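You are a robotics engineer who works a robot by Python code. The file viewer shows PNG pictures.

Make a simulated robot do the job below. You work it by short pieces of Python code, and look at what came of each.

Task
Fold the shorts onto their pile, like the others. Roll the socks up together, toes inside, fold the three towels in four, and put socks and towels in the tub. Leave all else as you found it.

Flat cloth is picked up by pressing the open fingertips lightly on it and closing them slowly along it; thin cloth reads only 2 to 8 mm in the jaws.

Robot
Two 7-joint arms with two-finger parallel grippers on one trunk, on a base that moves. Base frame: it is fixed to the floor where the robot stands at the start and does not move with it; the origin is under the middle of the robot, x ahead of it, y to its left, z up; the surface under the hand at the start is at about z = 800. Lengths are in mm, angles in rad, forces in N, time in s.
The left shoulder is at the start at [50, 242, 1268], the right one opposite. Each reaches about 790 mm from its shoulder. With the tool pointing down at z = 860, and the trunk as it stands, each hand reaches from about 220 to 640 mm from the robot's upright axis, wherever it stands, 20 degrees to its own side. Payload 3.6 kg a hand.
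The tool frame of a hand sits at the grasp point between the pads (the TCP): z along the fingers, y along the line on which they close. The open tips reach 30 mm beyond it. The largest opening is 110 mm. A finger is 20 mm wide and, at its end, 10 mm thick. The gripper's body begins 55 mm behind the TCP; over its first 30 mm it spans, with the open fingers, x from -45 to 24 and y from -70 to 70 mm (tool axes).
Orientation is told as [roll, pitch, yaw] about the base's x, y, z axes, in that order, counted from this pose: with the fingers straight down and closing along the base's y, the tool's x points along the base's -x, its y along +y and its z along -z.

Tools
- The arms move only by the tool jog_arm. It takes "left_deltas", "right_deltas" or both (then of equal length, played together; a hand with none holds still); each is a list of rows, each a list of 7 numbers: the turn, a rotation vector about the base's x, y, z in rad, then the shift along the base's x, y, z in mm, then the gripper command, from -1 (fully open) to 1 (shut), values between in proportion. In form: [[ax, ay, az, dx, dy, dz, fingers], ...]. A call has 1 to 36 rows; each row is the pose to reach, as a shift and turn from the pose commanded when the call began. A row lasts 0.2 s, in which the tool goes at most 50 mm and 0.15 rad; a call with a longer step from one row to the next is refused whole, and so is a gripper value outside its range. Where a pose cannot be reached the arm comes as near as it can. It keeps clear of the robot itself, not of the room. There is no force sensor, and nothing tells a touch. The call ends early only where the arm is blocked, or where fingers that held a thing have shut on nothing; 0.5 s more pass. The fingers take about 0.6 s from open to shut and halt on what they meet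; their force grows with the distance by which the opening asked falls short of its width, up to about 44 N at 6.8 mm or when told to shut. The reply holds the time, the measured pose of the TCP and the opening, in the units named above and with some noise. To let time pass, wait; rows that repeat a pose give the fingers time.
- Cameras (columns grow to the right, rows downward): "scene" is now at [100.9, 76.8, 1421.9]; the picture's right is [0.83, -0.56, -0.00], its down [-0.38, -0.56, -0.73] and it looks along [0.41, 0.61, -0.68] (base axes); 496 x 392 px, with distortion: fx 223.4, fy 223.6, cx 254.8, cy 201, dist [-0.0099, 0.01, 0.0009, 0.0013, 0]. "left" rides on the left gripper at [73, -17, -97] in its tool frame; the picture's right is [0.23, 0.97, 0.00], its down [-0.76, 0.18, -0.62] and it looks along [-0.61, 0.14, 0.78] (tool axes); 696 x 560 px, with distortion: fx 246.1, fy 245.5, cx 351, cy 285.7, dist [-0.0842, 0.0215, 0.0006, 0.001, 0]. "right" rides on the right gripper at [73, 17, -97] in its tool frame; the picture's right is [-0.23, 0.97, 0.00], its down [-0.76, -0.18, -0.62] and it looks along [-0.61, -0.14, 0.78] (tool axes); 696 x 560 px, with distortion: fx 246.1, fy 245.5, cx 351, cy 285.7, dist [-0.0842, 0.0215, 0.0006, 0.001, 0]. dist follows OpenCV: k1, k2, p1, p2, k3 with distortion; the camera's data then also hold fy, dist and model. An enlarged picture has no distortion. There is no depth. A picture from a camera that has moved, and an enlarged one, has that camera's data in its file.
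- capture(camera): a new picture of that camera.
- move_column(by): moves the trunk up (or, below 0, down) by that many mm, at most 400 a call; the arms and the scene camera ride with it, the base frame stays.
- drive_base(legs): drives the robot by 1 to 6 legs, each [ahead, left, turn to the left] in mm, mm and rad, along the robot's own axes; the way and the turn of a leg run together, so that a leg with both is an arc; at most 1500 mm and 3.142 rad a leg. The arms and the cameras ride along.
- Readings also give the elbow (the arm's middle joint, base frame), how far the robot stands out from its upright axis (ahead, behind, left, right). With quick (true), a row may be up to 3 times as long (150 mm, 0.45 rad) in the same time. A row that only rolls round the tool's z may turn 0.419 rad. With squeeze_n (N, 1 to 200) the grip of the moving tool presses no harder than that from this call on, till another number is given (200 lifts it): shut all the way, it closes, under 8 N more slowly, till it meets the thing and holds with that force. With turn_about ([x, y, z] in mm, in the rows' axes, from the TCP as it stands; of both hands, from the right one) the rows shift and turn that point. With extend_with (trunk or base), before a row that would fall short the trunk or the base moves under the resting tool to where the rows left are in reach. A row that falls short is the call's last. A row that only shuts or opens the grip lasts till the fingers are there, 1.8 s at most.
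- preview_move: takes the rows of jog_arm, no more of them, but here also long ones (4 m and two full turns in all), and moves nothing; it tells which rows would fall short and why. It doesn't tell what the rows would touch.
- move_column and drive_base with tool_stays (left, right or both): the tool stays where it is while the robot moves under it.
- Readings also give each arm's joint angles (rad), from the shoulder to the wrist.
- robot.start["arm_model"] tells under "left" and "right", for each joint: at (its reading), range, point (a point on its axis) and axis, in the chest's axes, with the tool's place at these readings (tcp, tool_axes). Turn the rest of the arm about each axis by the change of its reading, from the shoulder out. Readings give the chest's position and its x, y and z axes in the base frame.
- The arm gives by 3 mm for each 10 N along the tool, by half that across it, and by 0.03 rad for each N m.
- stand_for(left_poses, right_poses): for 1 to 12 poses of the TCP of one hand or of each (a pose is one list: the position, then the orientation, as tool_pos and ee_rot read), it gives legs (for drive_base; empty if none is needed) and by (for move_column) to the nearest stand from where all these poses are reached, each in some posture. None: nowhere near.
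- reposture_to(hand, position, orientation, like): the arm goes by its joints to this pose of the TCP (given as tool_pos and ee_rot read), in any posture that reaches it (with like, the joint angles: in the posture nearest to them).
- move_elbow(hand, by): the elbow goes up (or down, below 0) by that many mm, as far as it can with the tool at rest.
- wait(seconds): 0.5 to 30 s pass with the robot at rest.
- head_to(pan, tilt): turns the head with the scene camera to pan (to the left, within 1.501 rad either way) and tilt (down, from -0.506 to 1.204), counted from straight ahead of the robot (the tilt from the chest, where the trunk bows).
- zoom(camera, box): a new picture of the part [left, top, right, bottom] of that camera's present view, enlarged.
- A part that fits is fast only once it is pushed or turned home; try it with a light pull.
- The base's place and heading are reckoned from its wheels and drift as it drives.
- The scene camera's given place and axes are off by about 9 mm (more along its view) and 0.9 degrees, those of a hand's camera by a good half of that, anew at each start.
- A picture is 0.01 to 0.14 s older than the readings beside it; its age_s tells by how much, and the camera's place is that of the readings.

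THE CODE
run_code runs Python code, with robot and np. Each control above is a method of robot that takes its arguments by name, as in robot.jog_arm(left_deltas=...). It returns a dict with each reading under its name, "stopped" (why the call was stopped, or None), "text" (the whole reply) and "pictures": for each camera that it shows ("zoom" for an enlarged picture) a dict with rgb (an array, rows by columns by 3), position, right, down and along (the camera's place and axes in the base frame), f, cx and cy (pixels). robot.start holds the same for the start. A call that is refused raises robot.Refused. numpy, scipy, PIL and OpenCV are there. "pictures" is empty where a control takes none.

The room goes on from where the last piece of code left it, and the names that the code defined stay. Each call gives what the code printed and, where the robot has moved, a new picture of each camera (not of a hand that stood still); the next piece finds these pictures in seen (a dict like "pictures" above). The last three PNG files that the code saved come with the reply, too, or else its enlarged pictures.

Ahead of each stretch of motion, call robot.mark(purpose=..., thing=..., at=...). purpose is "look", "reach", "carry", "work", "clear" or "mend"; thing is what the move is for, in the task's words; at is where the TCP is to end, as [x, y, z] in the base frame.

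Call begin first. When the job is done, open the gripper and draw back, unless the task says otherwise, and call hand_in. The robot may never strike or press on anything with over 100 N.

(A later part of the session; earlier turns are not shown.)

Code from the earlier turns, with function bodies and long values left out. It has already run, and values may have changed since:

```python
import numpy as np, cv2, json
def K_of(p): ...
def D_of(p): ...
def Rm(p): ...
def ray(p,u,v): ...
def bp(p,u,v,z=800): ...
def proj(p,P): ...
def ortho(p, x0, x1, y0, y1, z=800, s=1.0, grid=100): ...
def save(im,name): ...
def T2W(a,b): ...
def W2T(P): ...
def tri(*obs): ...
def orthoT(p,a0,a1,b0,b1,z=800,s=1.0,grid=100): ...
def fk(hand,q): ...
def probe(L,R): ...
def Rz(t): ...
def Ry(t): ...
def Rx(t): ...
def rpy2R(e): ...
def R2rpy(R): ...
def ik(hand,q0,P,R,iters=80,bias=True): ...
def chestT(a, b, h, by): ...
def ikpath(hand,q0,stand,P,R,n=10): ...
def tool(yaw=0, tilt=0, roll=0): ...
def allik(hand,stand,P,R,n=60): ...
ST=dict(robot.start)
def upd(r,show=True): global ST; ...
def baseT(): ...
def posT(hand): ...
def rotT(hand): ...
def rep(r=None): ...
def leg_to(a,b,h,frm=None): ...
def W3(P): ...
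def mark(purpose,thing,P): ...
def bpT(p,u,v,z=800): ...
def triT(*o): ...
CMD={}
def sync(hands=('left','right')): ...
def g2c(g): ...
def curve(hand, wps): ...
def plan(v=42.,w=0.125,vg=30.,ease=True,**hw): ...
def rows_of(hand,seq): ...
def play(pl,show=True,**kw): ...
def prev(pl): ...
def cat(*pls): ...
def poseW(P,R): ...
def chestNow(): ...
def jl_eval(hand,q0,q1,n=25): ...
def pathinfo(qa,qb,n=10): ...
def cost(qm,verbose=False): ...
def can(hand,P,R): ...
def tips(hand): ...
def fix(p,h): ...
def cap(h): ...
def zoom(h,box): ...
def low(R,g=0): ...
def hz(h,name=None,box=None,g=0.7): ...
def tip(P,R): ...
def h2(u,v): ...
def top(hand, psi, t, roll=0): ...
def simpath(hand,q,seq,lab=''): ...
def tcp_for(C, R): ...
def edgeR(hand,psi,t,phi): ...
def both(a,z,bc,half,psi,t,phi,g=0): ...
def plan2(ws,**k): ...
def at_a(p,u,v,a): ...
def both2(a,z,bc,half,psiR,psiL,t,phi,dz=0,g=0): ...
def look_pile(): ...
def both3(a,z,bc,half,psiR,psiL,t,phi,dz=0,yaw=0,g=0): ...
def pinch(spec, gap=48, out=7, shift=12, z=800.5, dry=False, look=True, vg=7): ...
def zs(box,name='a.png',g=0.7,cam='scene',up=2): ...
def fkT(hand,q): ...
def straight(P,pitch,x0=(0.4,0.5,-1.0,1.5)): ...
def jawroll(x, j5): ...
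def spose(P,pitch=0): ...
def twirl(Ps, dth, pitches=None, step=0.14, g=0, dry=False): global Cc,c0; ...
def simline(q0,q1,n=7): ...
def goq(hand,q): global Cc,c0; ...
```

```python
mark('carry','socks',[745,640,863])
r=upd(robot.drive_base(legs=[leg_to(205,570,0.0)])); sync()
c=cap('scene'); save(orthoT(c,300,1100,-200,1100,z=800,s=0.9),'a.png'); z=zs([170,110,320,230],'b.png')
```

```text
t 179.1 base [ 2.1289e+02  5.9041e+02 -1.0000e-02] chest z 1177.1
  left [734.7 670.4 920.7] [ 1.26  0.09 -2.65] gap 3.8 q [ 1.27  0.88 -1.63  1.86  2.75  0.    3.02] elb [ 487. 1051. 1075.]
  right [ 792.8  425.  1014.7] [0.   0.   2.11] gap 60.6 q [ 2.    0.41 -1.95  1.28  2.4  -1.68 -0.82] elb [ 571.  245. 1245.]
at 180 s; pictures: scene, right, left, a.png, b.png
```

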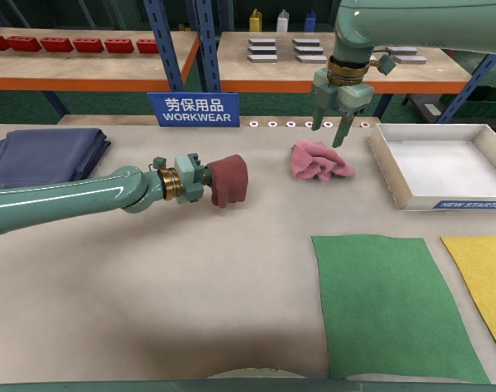

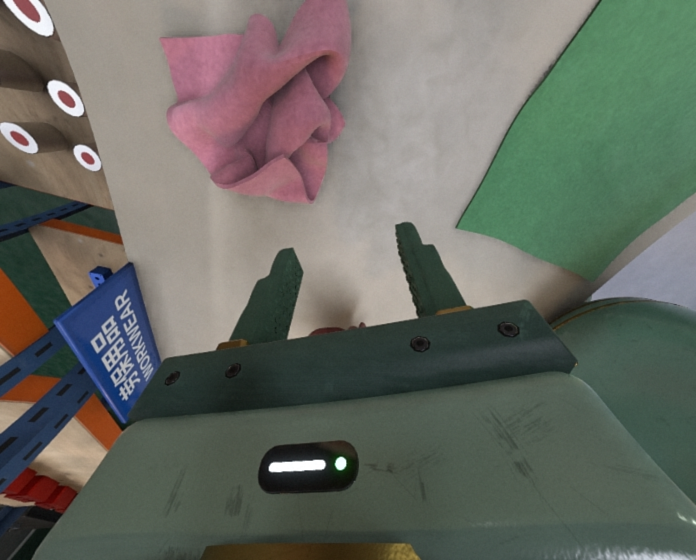

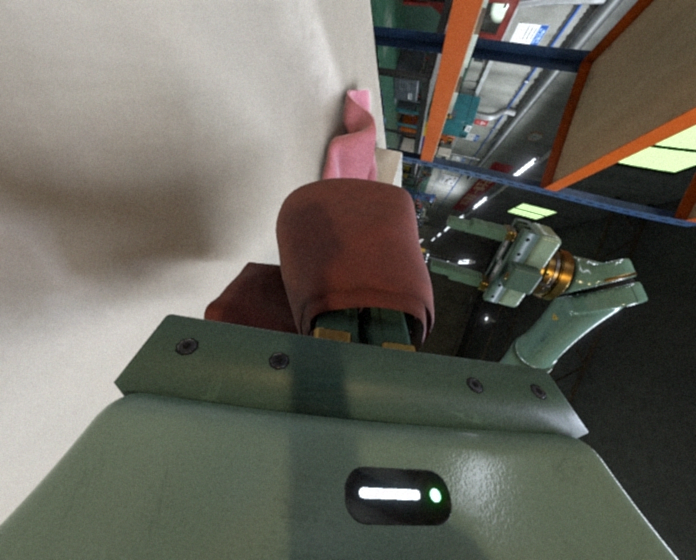

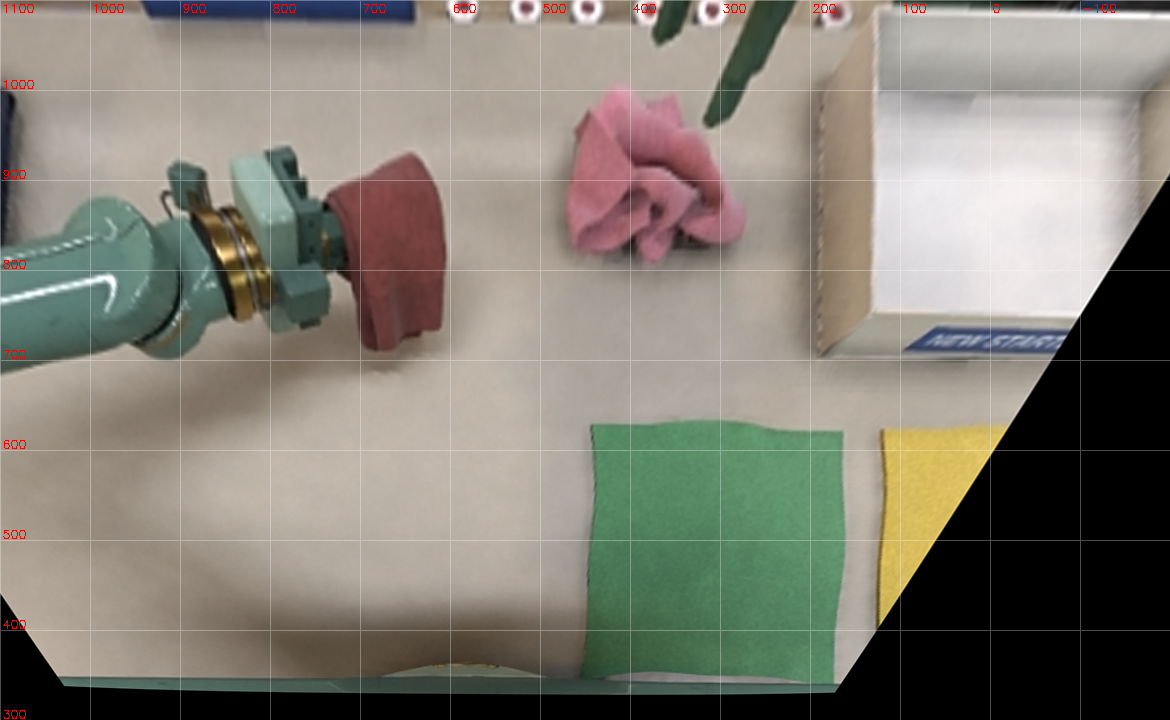

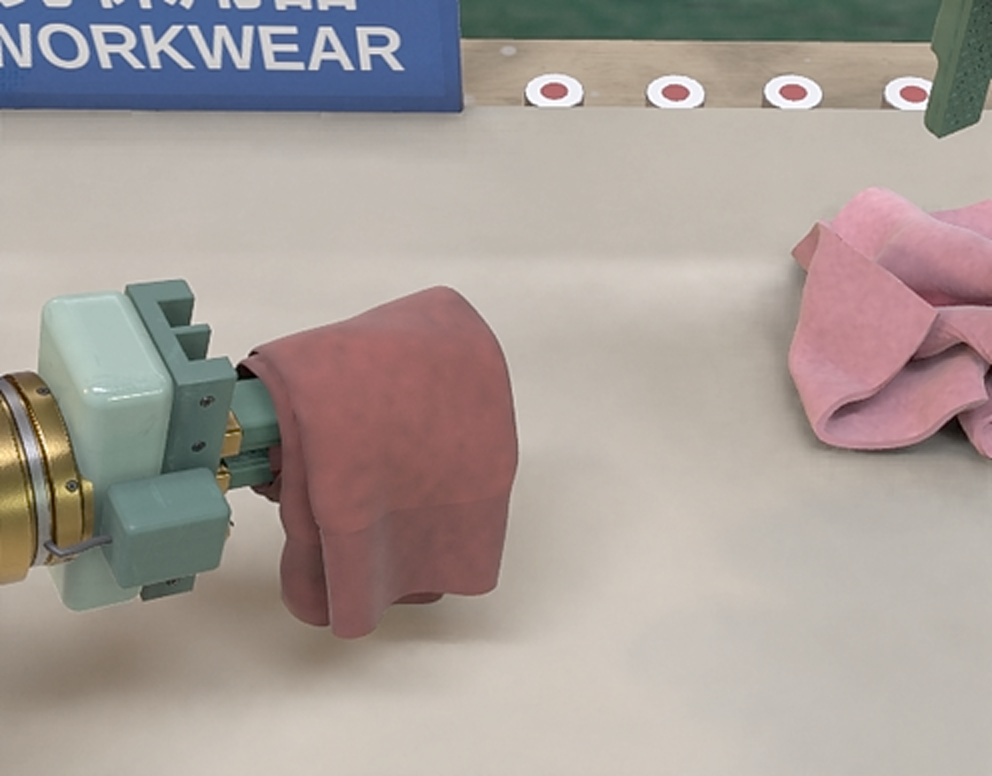

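```python
ZPK1=zoom('right',[140,0,400,215]); ZPK2=zoom('scene',[275,120,370,195])
def sfam(P,pitch,j5=2.76,j7=2.99,x0=None):
    x,e=straight(np.array(P,float),pitch,x0 if x0 is not None else np.array(ST['left_joint angles'][:4])); p,r,pts,_=fkT('left',np.r_[x,j5,0,j7])
    body=min((p+r@np.array([a_,b_,c_]))[2] for a_ in(-45,24) for b_ in(-70,70) for c_ in(-55,-85))
    print(np.round(P),'head',np.degrees(np.arctan2(r[1,2],r[0,2])).round(),'x',r[:,0].round(2),'body',round(body),'cam',(p+r@np.array([73,-17,-97]))[2].round(),'elb',pts[3].round())
    return (np.array(P,float),r,0)
Cc,c0=chestNow()
w=[sfam([795,700,905],0.32),sfam([785,695,882],0.35),sfam([742,672,860],0.36)]
Rr=tool(2.11)
pl=plan(left=w,right=[([800,520,1000],Rr,80),([790,570,975],Rr,95),([775,598,955],Rr,95)],v=22)
mark('carry','socks',[742,672,860])
r=prev(pl)
if 'every row' in r['text']:
    play(pl); z=zs([170,130,320,250]); hz('right',box=[180,130,500,390],g=0.6);hz('left',box=[180,120,500,380],g=0.6)
```

```text
[795 700 905] head -52.0 x [0.81 0.57 0.15] body 850 cam 930.0 elb [ 495. 1037. 1065.]
[785 695 882] head -53.0 x [0.82 0.57 0.12] body 830 cam 908.0 elb [ 494. 1033. 1057.]
[742 672 860] head -58.0 x [0.85 0.52 0.04] body 812 cam 881.0 elb [ 485. 1033. 1041.]
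11 rows: every row is in reach
t 183.2 base [ 2.1289e+02  5.9041e+02 -1.0000e-02] chest z 1176.4
  left [741.7 673.2 860. ] [ 1.21  0.04 -2.59] gap 3.8 q [ 1.14  0.82 -1.59  1.73  2.75  0.02  3.  ] elb [ 485. 1035. 1042.]
  right [775.1 598.5 955. ] [-0.   -0.    2.11] gap 94.5 q [ 1.86 -0.03 -1.94  1.01  2.36 -1.59 -0.67] elb [ 593.  381. 1205.]
  err left [-0.3  1.2 -0. ] 0.005
  err right [0.1 0.5 0. ] 0.003
at 184 s; pictures: scene, right, left, a.png, right_z.png, left_z.png
```

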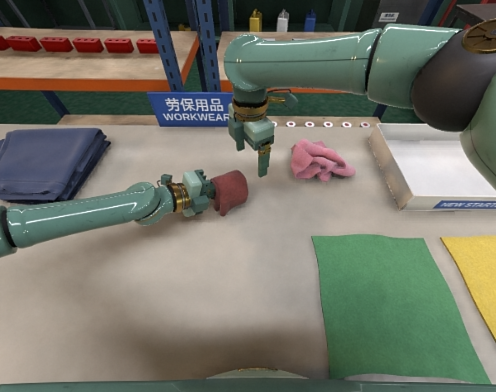

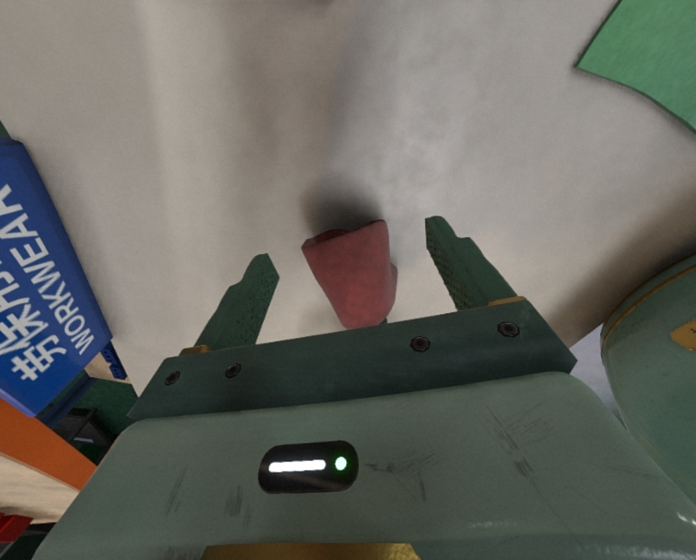

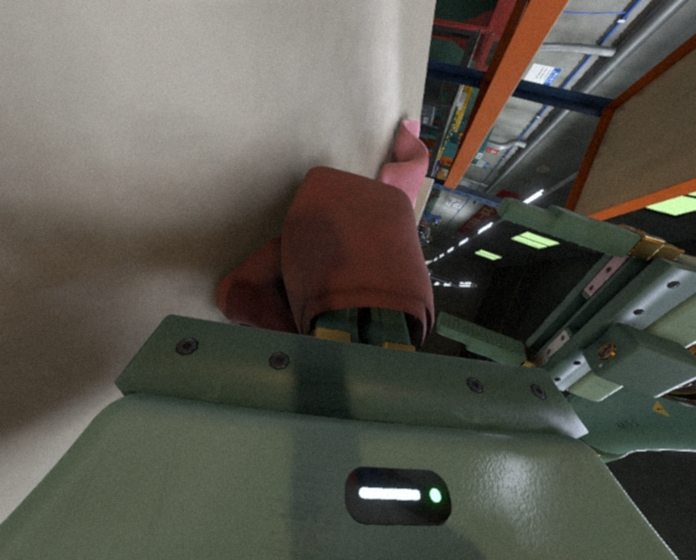

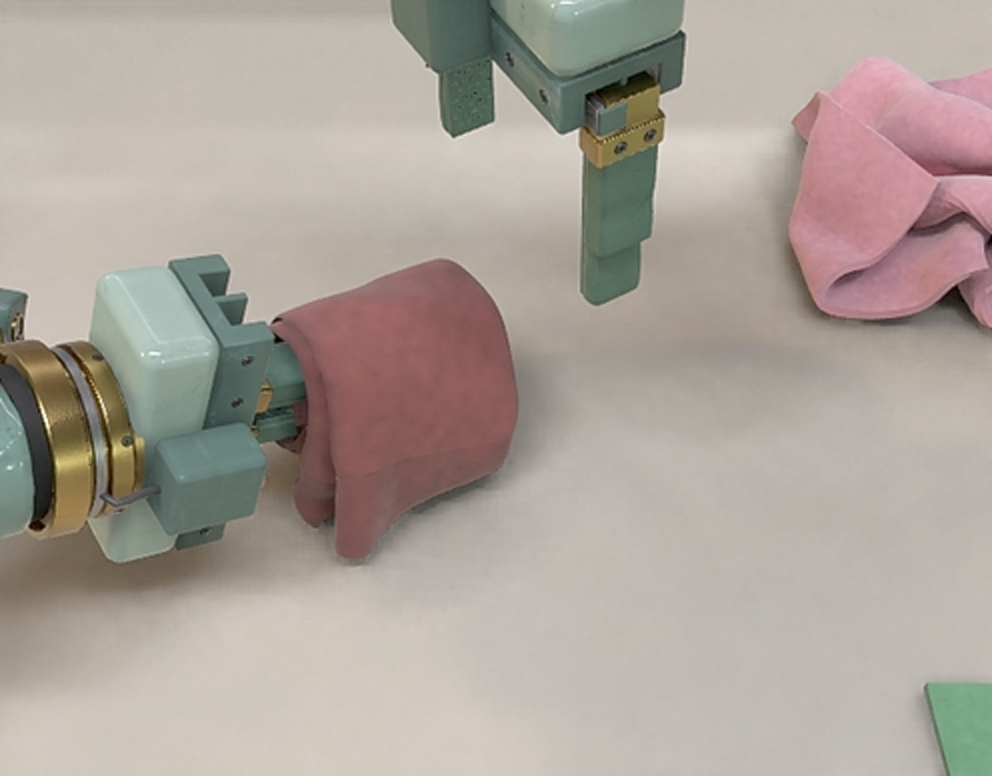

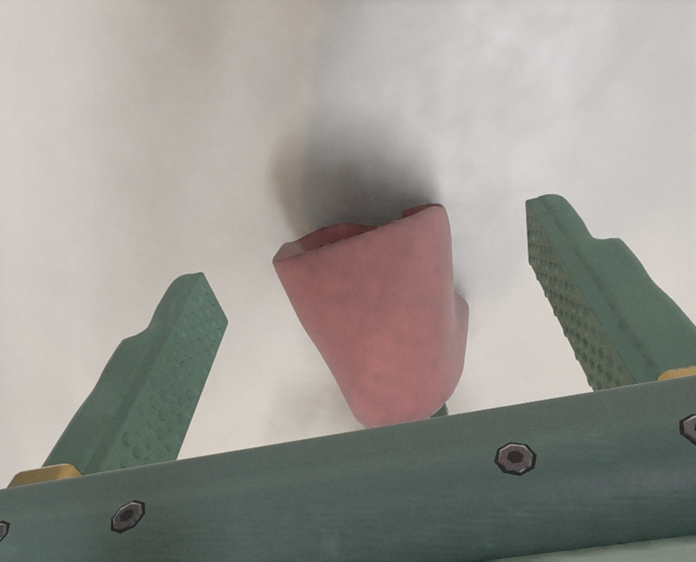

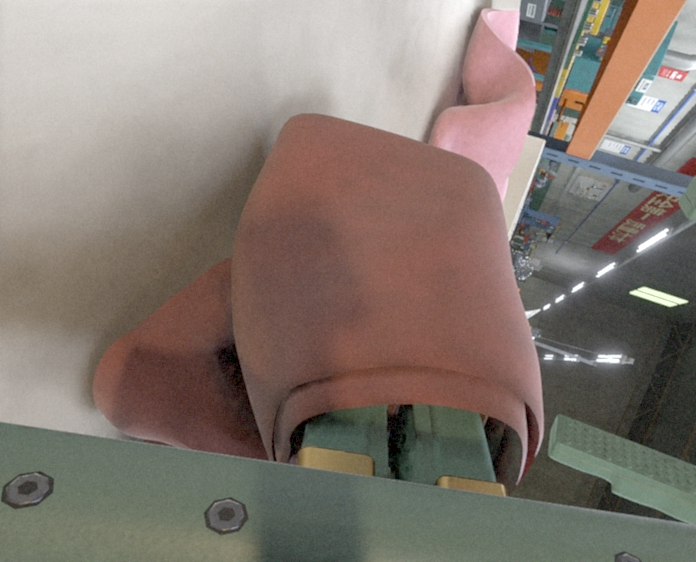

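```python
zr=zoom('right',[180,130,500,390])
print(triT((zr,274,262),(z,*h2(445,260))),triT((zr,445,205),(z,*h2(512,450))))
PL,RLc,_=CMD['left']; zt=RLc[:,2]; zh=np.r_[zt[:2],0]/np.linalg.norm(zt[:2]); dd=np.array([-zh[1],zh[0],0])
G=PL+30*zt+17*zh+4*dd; G[2]=838; print(G)
Rr=tool(np.arctan2(dd[1],dd[0])+np.pi/2,0.12)
mark('reach','socks',G)
pl=plan(right=[(G+[0,0,60]+6*zh,Rr,100),(G,Rr,100)],v=28)
r=prev(pl)
if 'every row' in r['text']:
    play(pl); hz('right',box=[180,130,500,390],g=0.6); z=zs([170,130,320,250])
```

```text
(array([798.3, 636.2, 865.9]), array([5., 5.])) (array([728.2, 607.9, 822.6]), array([3.8, 3.8]))
[769.39636349 635.98130279 838.        ]
6 rows: every row is in reach
t 188.3 base [ 2.1289e+02  5.9041e+02 -1.0000e-02] chest z 1176.8
  left [741.9 673.1 860.2] [ 1.21  0.04 -2.59] gap 3.8 q [ 1.14  0.82 -1.59  1.73  2.75  0.01  3.  ] elb [ 485. 1035. 1043.]
  right [769.4 636.5 838. ] [ 0.   -0.12  2.13] gap 100.6 q [ 1.57 -0.19 -1.93  0.67  2.27 -1.44 -0.91] elb [ 579.  430. 1115.]
  err right [0.  0.5 0. ] 0.004
at 189 s; pictures: scene, right, right_z.png, a.png
```

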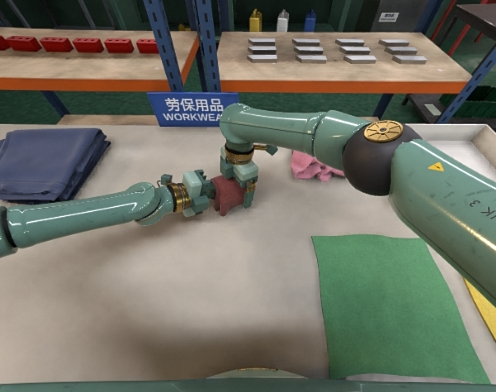

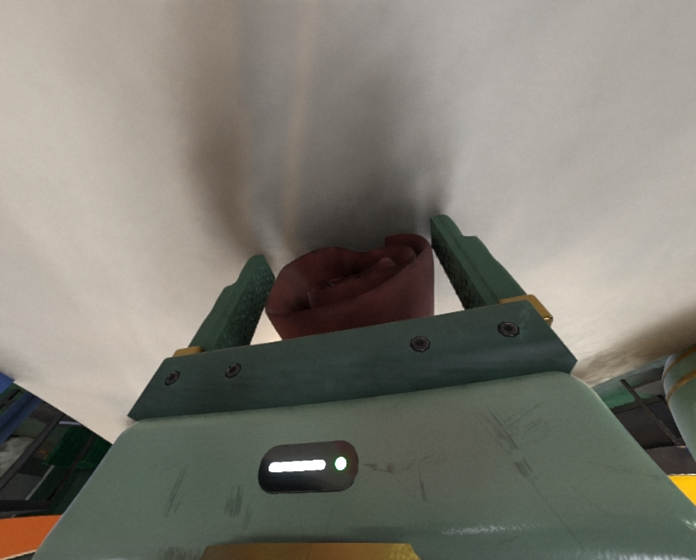

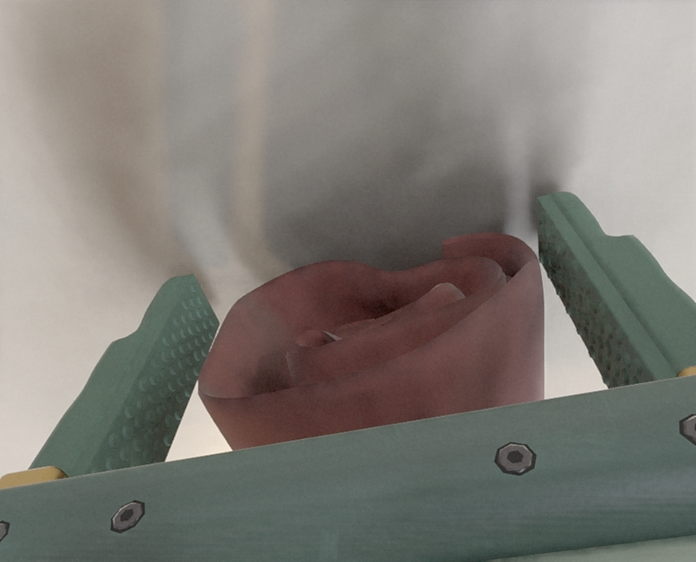

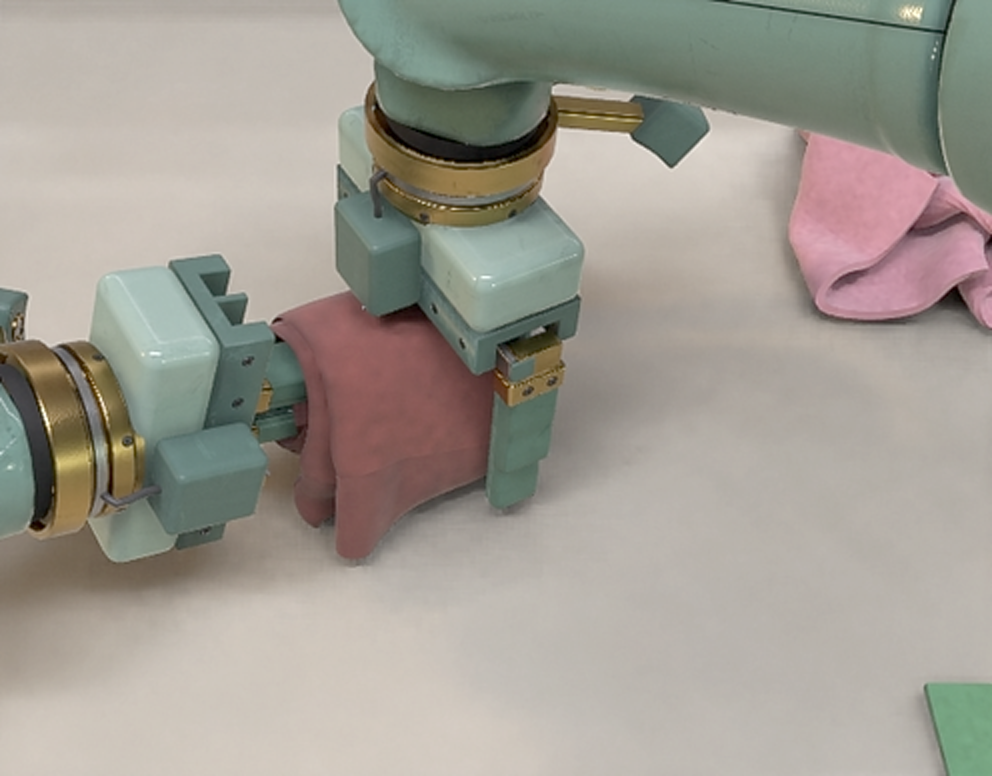

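```python
mark('reach','socks',G-7*zh)
pl=plan(right=[(G-7*zh-2*dd,Rr,75),(G-7*zh-2*dd,Rr,22)],vg=12); play(pl)
hz('right',box=[180,130,500,390],g=0.6)
mark('clear','socks',PL-45*zt)
pl=plan(left=[(PL,RLc,11),(PL,RLc,11),(PL-40*zt,RLc,11)],v=12,vg=4,ease=False)
r=prev(pl)
z=zs([170,130,320,250])
```

```text
STOPPED: stopped in row 6 (right hand): the held thing left the tool; the commanded pose is now the measured one
time_s: 191.5
left_tool_pos: [519.2, 857.2, 860.3]
left_ee_rot: [1.208, 0.038, -2.3]
left_finger_gap: 3.8
left_joint angles: [1.14, 0.815, -1.587, 1.728, 2.751, 0.014, 2.997]
left_elbow: [169.8, 1130.0, 1043.0]
right_tool_pos: [549.1, 832.2, 837.9]
right_ee_rot: [0.005, -0.12, 2.422]
right_finger_gap: 38.0
right_joint angles: [1.571, -0.19, -1.934, 0.698, 2.26, -1.431, -0.883]
right_elbow: [432.9, 577.0, 1116.9]
right joints allow a turn about the tool's z of: [4.014, -2.094]
trunk travel left (down, up): [-290.0, 473.0]
robot x, y, heading: [35.8, 626.6, 0.278]
stands out: [620.0, 290.0, 520.0, 300.0]
chest position: [87.6, 639.7, 1176.8]
chest axes: [[0.9494, 0.2719, -0.1571], [-0.2753, 0.9614, -0.0001], [0.151, 0.0434, 0.9876]]
head pan, tilt: [0.002, 0.949]
stopped in row 6 (right hand): the held thing left the tool; the commanded pose is now the measured one
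t 191.5 base [ 2.1289e+02  5.9041e+02 -1.0000e-02] chest z 1176.8
  left [742.  673.7 860.3] [ 1.21  0.04 -2.59] gap 3.8 q [ 1.14  0.82 -1.59  1.73  2.75  0.01  3.  ] elb [ 485. 1035. 1043.]
  right [763.5 641.2 837.9] [ 0.01 -0.12  2.13] gap 38.0 q [ 1.57 -0.19 -1.93  0.7   2.26 -1.43 -0.88] elb [ 579.  430. 1117.]
  err right [0. 0. 0.] 0.0
7 rows: every row is in reach
at 192 s; pictures: scene, right, right_z.png, a.png
```

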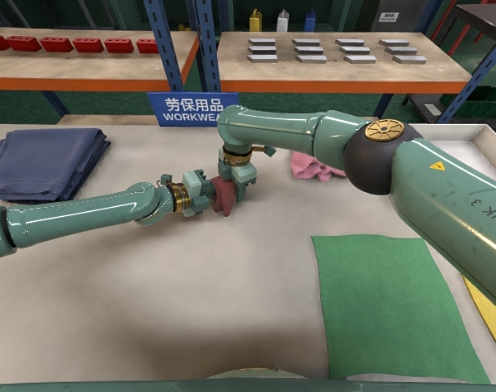

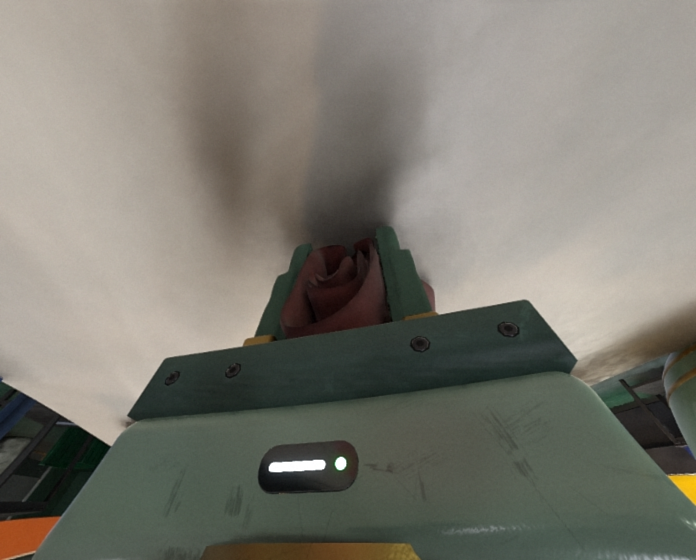

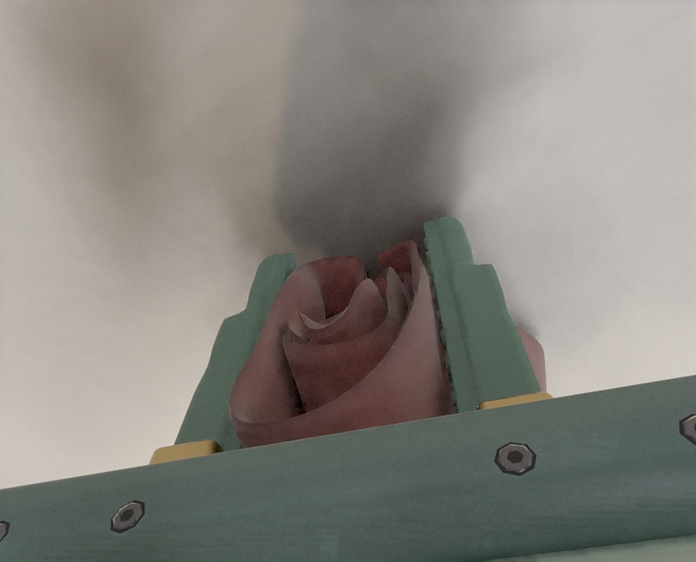

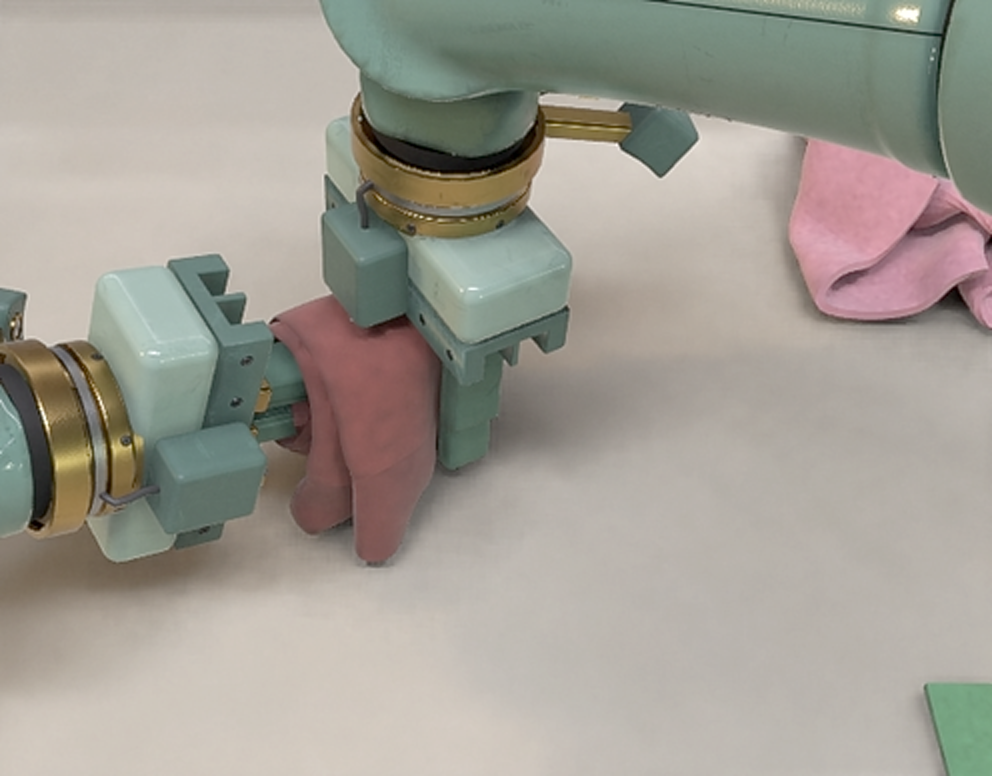

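```python
CMD['right'][2]=38
mark('reach','socks',CMD['right'][0])
play({'right':[(CMD['right'][0],CMD['right'][1],20)]*2})
mark('clear','socks',PL-45*zt)
pl=plan(left=[(PL,RLc,11),(PL-45*zt,RLc,11)],v=11,vg=11,ease=False)
pl['left']=[(PL,RLc,11)]+pl['left']
play(pl)
hz('right',box=[180,130,500,390],g=0.6); z=zs([170,130,320,250]); hz('left',box=[180,120,500,380],g=0.6);
```

```text
t 192.8 base [ 2.1289e+02  5.9041e+02 -1.0000e-02] chest z 1176.8
  left [741.4 674.1 860.6] [ 1.21  0.04 -2.6 ] gap 3.8 q [ 1.14  0.82 -1.59  1.73  2.75  0.01  3.  ] elb [ 485. 1036. 1044.]
  right [763.6 640.6 838.1] [ 0.01 -0.12  2.14] gap 28.7 q [ 1.57 -0.2  -1.93  0.68  2.27 -1.45 -0.9 ] elb [ 579.  431. 1116.]
  err right [ 0.1 -0.6  0.2] 0.012
STOPPED: stopped in row 6 (right hand): the held thing left the tool; the commanded pose is now the measured one
time_s: 194.5
left_tool_pos: [499.1, 874.8, 870.6]
left_ee_rot: [1.206, 0.04, -2.297]
left_finger_gap: 10.4
left_joint angles: [1.14, 0.906, -1.585, 1.812, 2.752, 0.01, 2.997]
left_elbow: [149.0, 1145.0, 1054.2]
right_tool_pos: [548.7, 832.5, 838.2]
right_ee_rot: [0.0, -0.121, 2.424]
right_finger_gap: 19.1
right_joint angles: [1.573, -0.185, -1.93, 0.71, 2.255, -1.426, -0.881]
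right_elbow: [433.9, 575.2, 1116.8]
left joints allow a turn about the tool's z of: [6.283, 0.0]
trunk travel left (down, up): [-290.0, 473.0]
robot x, y, heading: [35.8, 626.6, 0.278]
stands out: [620.0, 290.0, 540.0, 300.0]
chest position: [87.3, 639.9, 1176.8]
chest axes: [[0.9495, 0.2718, -0.157], [-0.2753, 0.9614, -0.0004], [0.1508, 0.0436, 0.9876]]
head pan, tilt: [0.002, 0.949]
stopped in row 6 (right hand): the held thing left the tool; the commanded pose is now the measured one
t 194.5 base [ 2.1289e+02  5.9041e+02 -1.0000e-02] chest z 1176.8
  left [727.7 696.3 870.6] [ 1.21  0.04 -2.59] gap 10.4 q [ 1.14  0.91 -1.58  1.81  2.75  0.01  3.  ] elb [ 469. 1055. 1054.]
  right [763.2 641.6 838.2] [ 0.   -0.12  2.13] gap 19.1 q [ 1.57 -0.18 -1.93  0.71  2.26 -1.43 -0.88] elb [ 580.  428. 1117.]
  err left [0. 0. 0.] 0.0
at 195 s; pictures: scene, right, left, right_z.png, a.png, left_z.png
```

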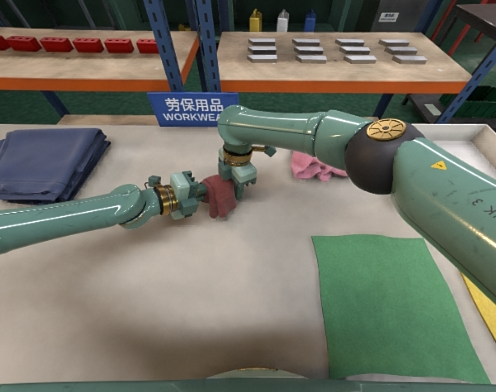

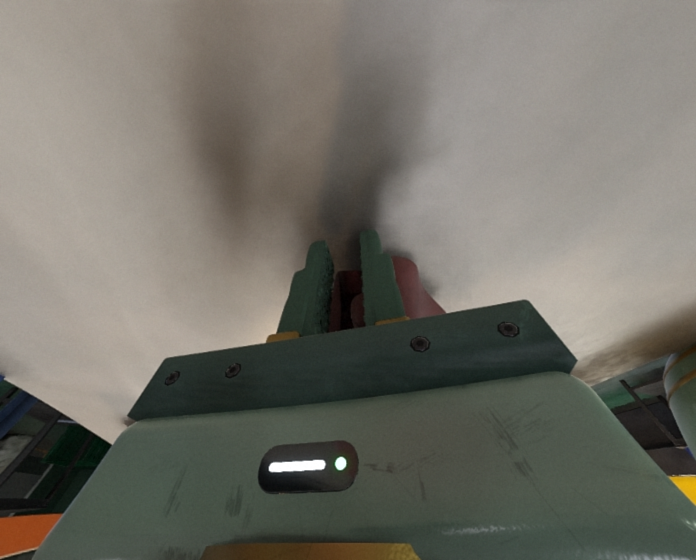

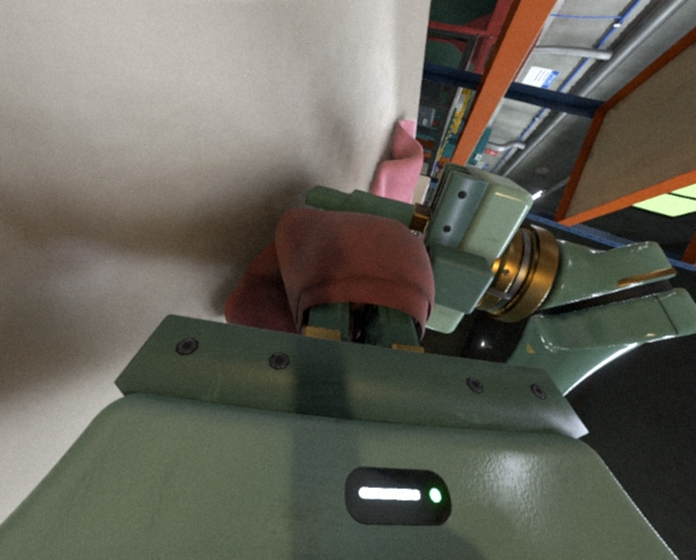

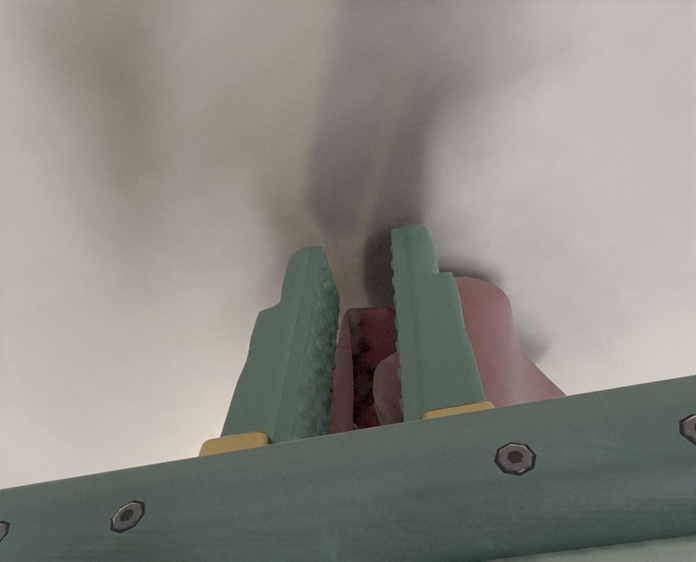

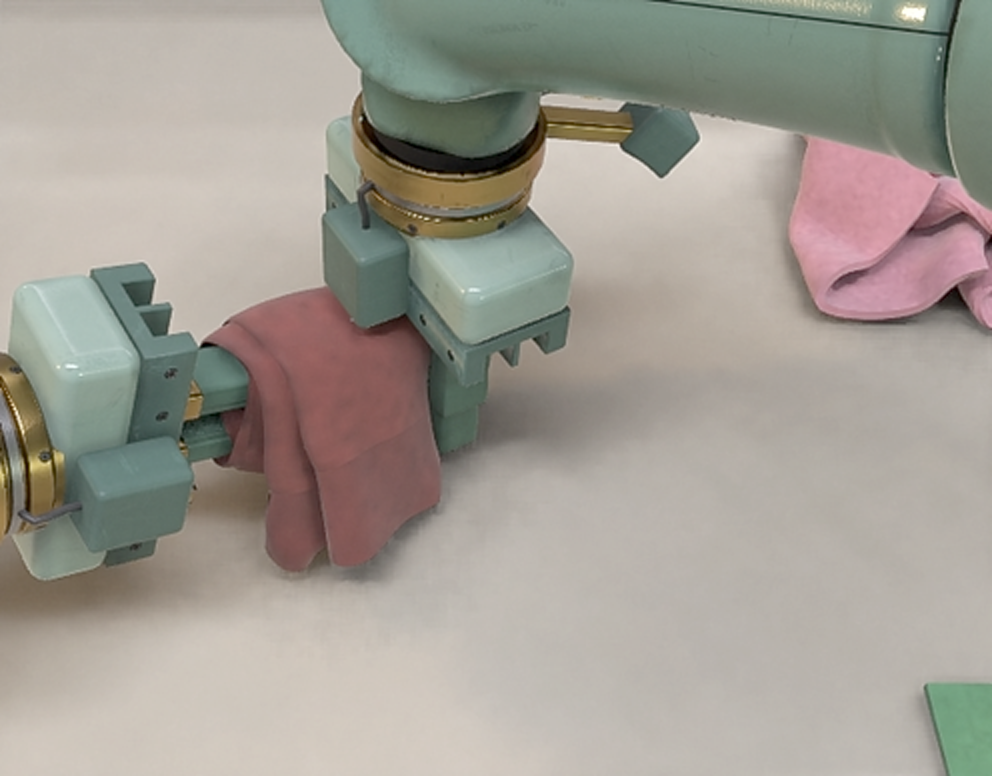

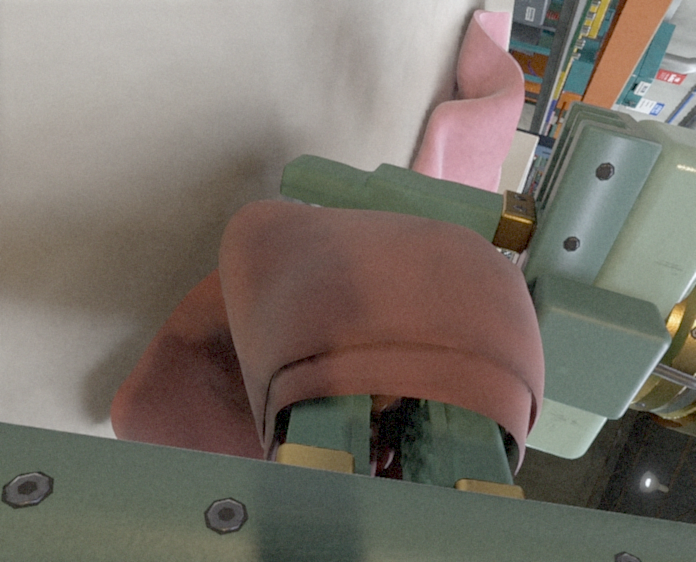

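```python
PL,RLc,_=CMD['left']; zt=RLc[:,2]
G2=PL+42*zt+1*dd; G2[2]=849; print(G2)
Rr=tool(np.arctan2(dd[1],dd[0])+np.pi/2,0.3)
mark('mend','socks',G2)
CMD['right'][2]=19; CMD['left'][2]=10.4
pl=plan(right=[(CMD['right'][0]+3*zh+[0,0,4],None,60),(CMD['right'][0]+[0,0,8],Rr,92),(G2,Rr,92)],v=14,vg=25)
r=prev(pl)
if 'every row' in r['text']:
    play(pl); hz('right',box=[180,130,500,390],g=0.6); z=zs([170,130,320,250]); hz('left',box=[180,120,500,380],g=0.6)
```

```text
[749.76503773 663.79511735 849.        ]
6 rows: every row is in reach
t 197.3 base [ 2.1289e+02  5.9041e+02 -1.0000e-02] chest z 1176.8
  left [727.9 696.  870.5] [ 1.21  0.04 -2.59] gap 10.4 q [ 1.14  0.91 -1.58  1.81  2.75  0.01  3.  ] elb [ 468. 1055. 1053.]
  right [750.  663.7 849.9] [-0.01 -0.3   2.13] gap 91.9 q [ 1.54 -0.16 -1.82  0.72  2.33 -1.42 -0.94] elb [ 581.  420. 1111.]
  err right [ 0.3 -0.1  0.9] 0.005
at 197 s; pictures: scene, right, right_z.png, a.png, left_z.png
```

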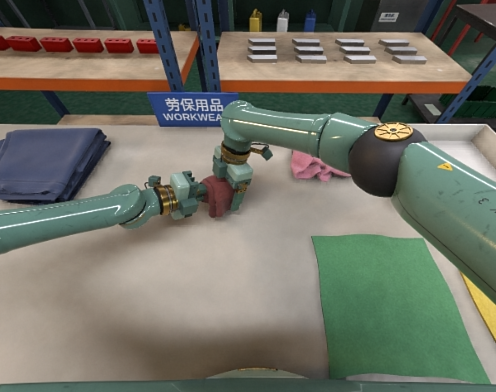

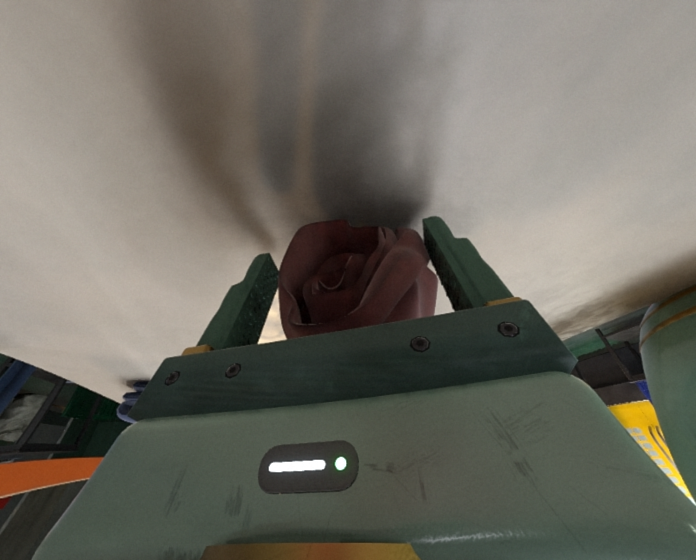

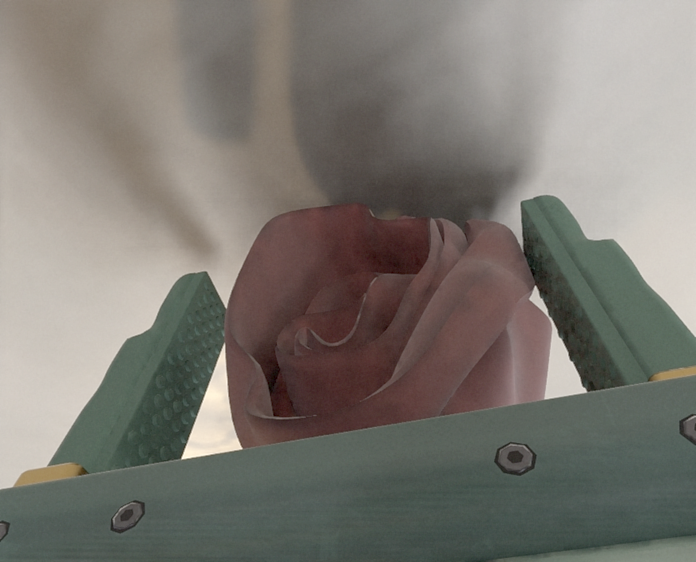

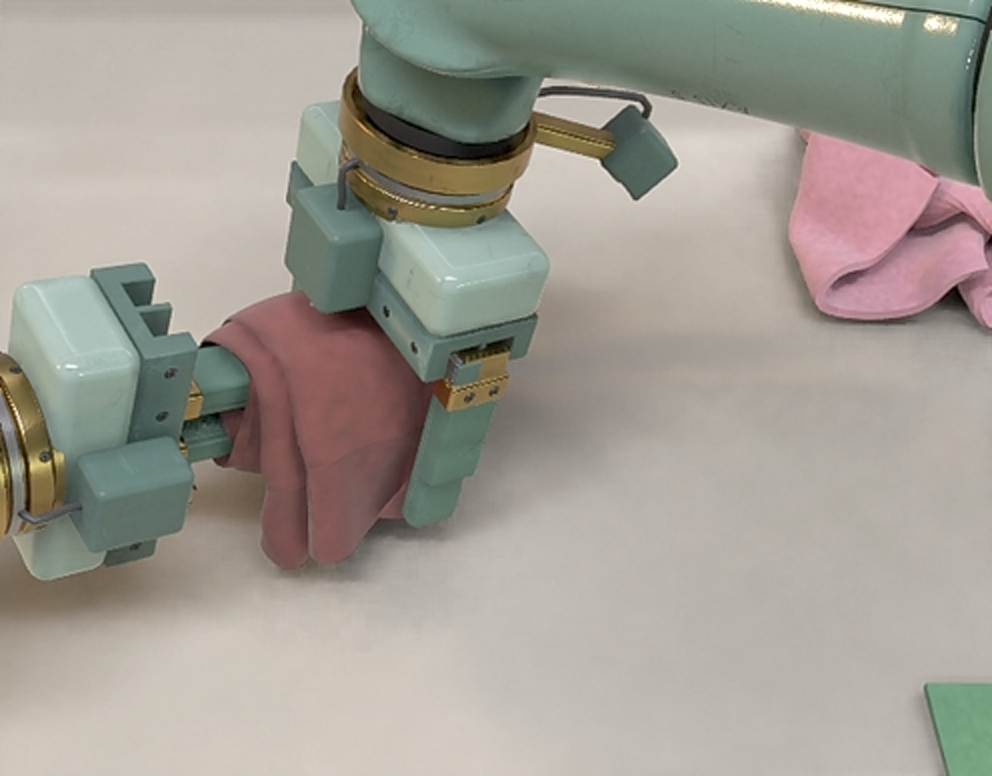

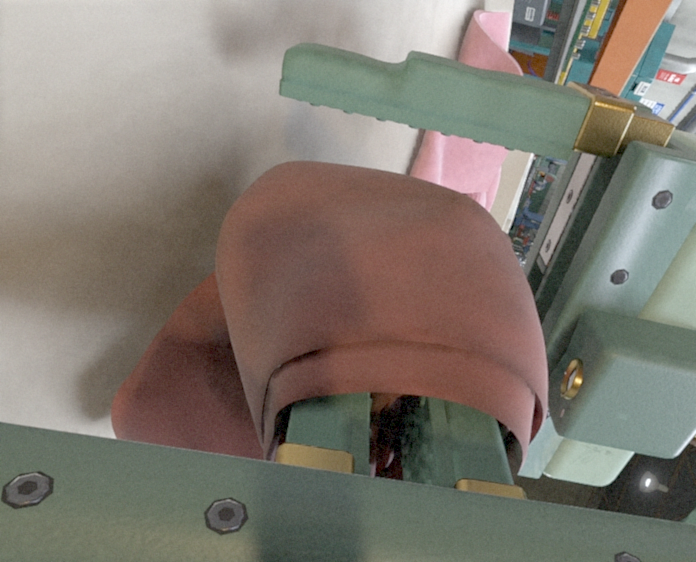

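```python
mark('mend','socks',G2)
PR,RRc,_=CMD['right']
play({'right':[(PR,RRc,0)]},False); rep()
if ST['right_finger_gap']>22:
    play({'right':[(PR,RRc,0)]},False); rep()
hz('right',box=[180,130,500,390],g=0.6); z=zs([170,130,320,250]); hz('left',box=[180,120,500,380],g=0.6);
```

```text
t 199.0 base [ 2.1289e+02  5.9041e+02 -1.0000e-02] chest z 1176.8
  left [728.9 699.4 871.1] [ 1.21  0.05 -2.58] gap 10.4 q [ 1.14  0.91 -1.58  1.81  2.75  0.01  2.99] elb [ 468. 1057. 1055.]
  right [749.9 660.9 848.5] [ 0.   -0.3   2.14] gap 14.8 q [ 1.54 -0.15 -1.82  0.72  2.32 -1.43 -0.95] elb [ 581.  418. 1110.]
at 200 s; pictures: scene, right, left, right_z.png, a.png, left_z.png
```

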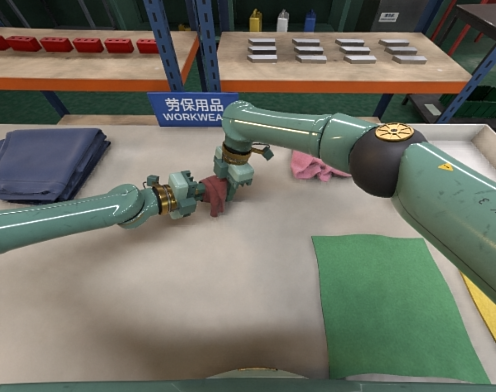

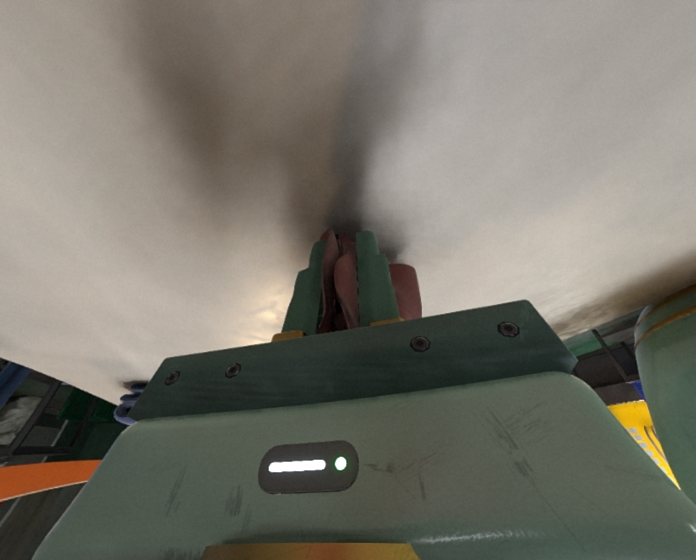

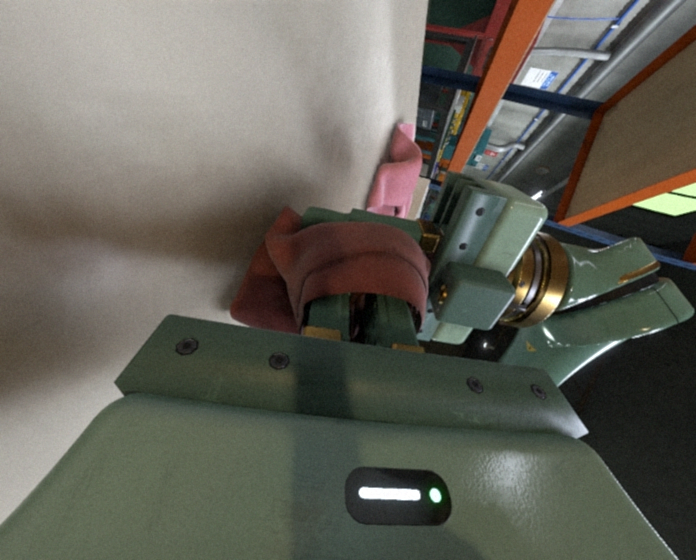

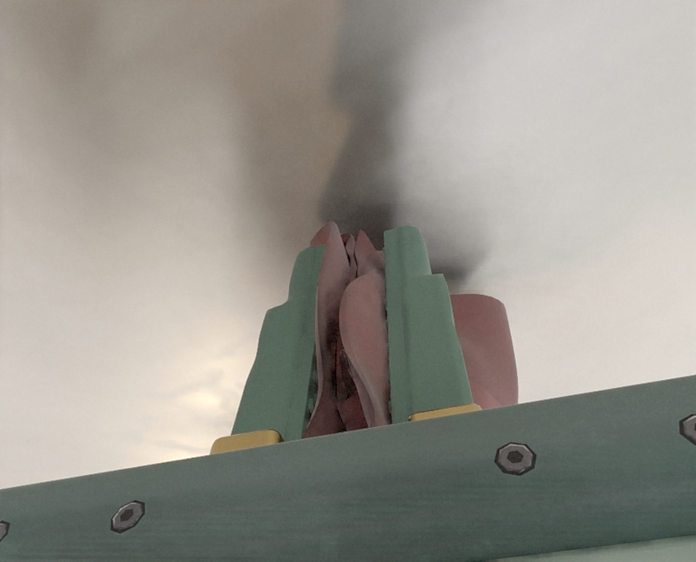

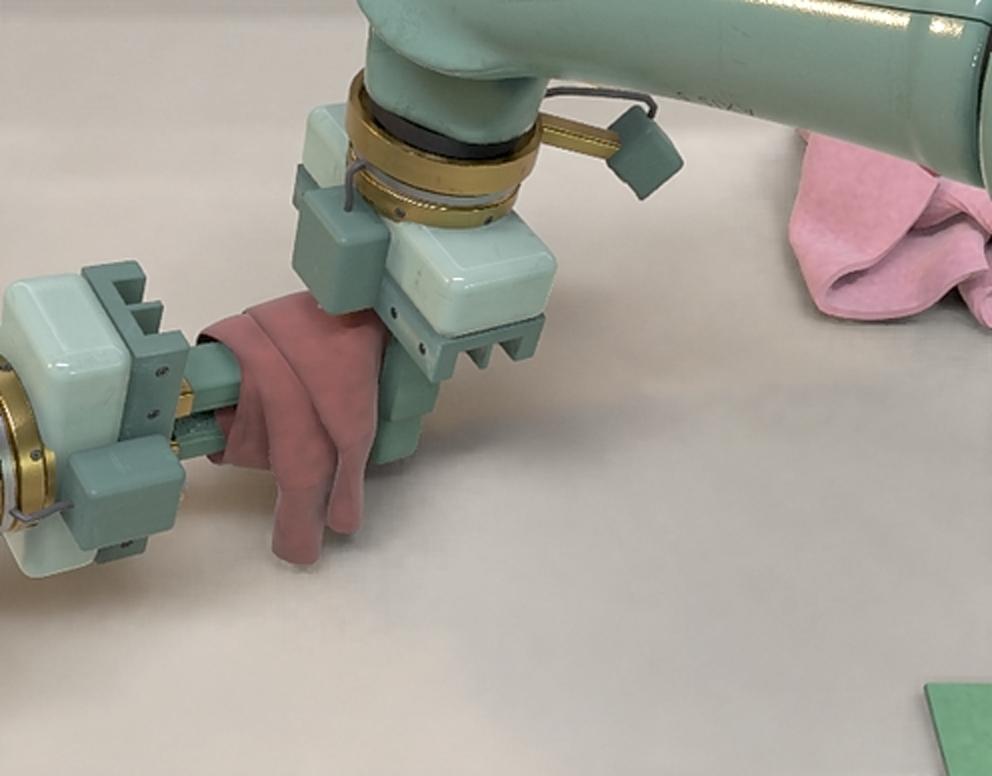

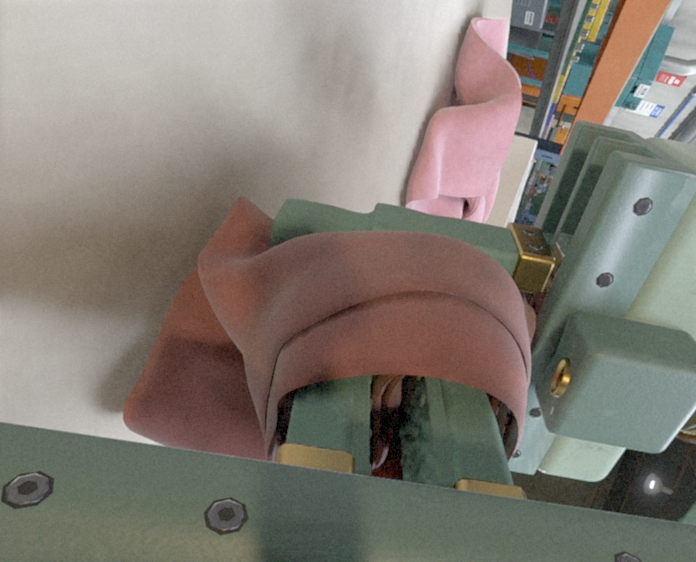

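```python
PL,RLc,_=CMD['left']
mark('clear','socks',PL-75*zt)
pl=plan(left=[(PL-6*zt,RLc,7),(PL-36*zt,RLc,7)],v=10,vg=11,ease=False)
play(pl)
z=zs([170,130,320,250]); hz('left',box=[180,120,500,380],g=0.6);
```

```text
t 201.8 base [ 2.1289e+02  5.9041e+02 -1.0000e-02] chest z 1176.8
  left [709.9 723.9 883.4] [ 1.2   0.04 -2.58] gap 5.2 q [ 1.13  1.02 -1.57  1.9   2.75 -0.01  3.  ] elb [ 446. 1079. 1068.]
  right [749.5 663.7 849.1] [-0.   -0.3   2.13] gap 12.5 q [ 1.54 -0.15 -1.82  0.72  2.32 -1.42 -0.94] elb [ 581.  419. 1110.]
  err left [ 0.4 -0.7 -0. ] 0.005
at 202 s; pictures: scene, left, a.png, left_z.png
```

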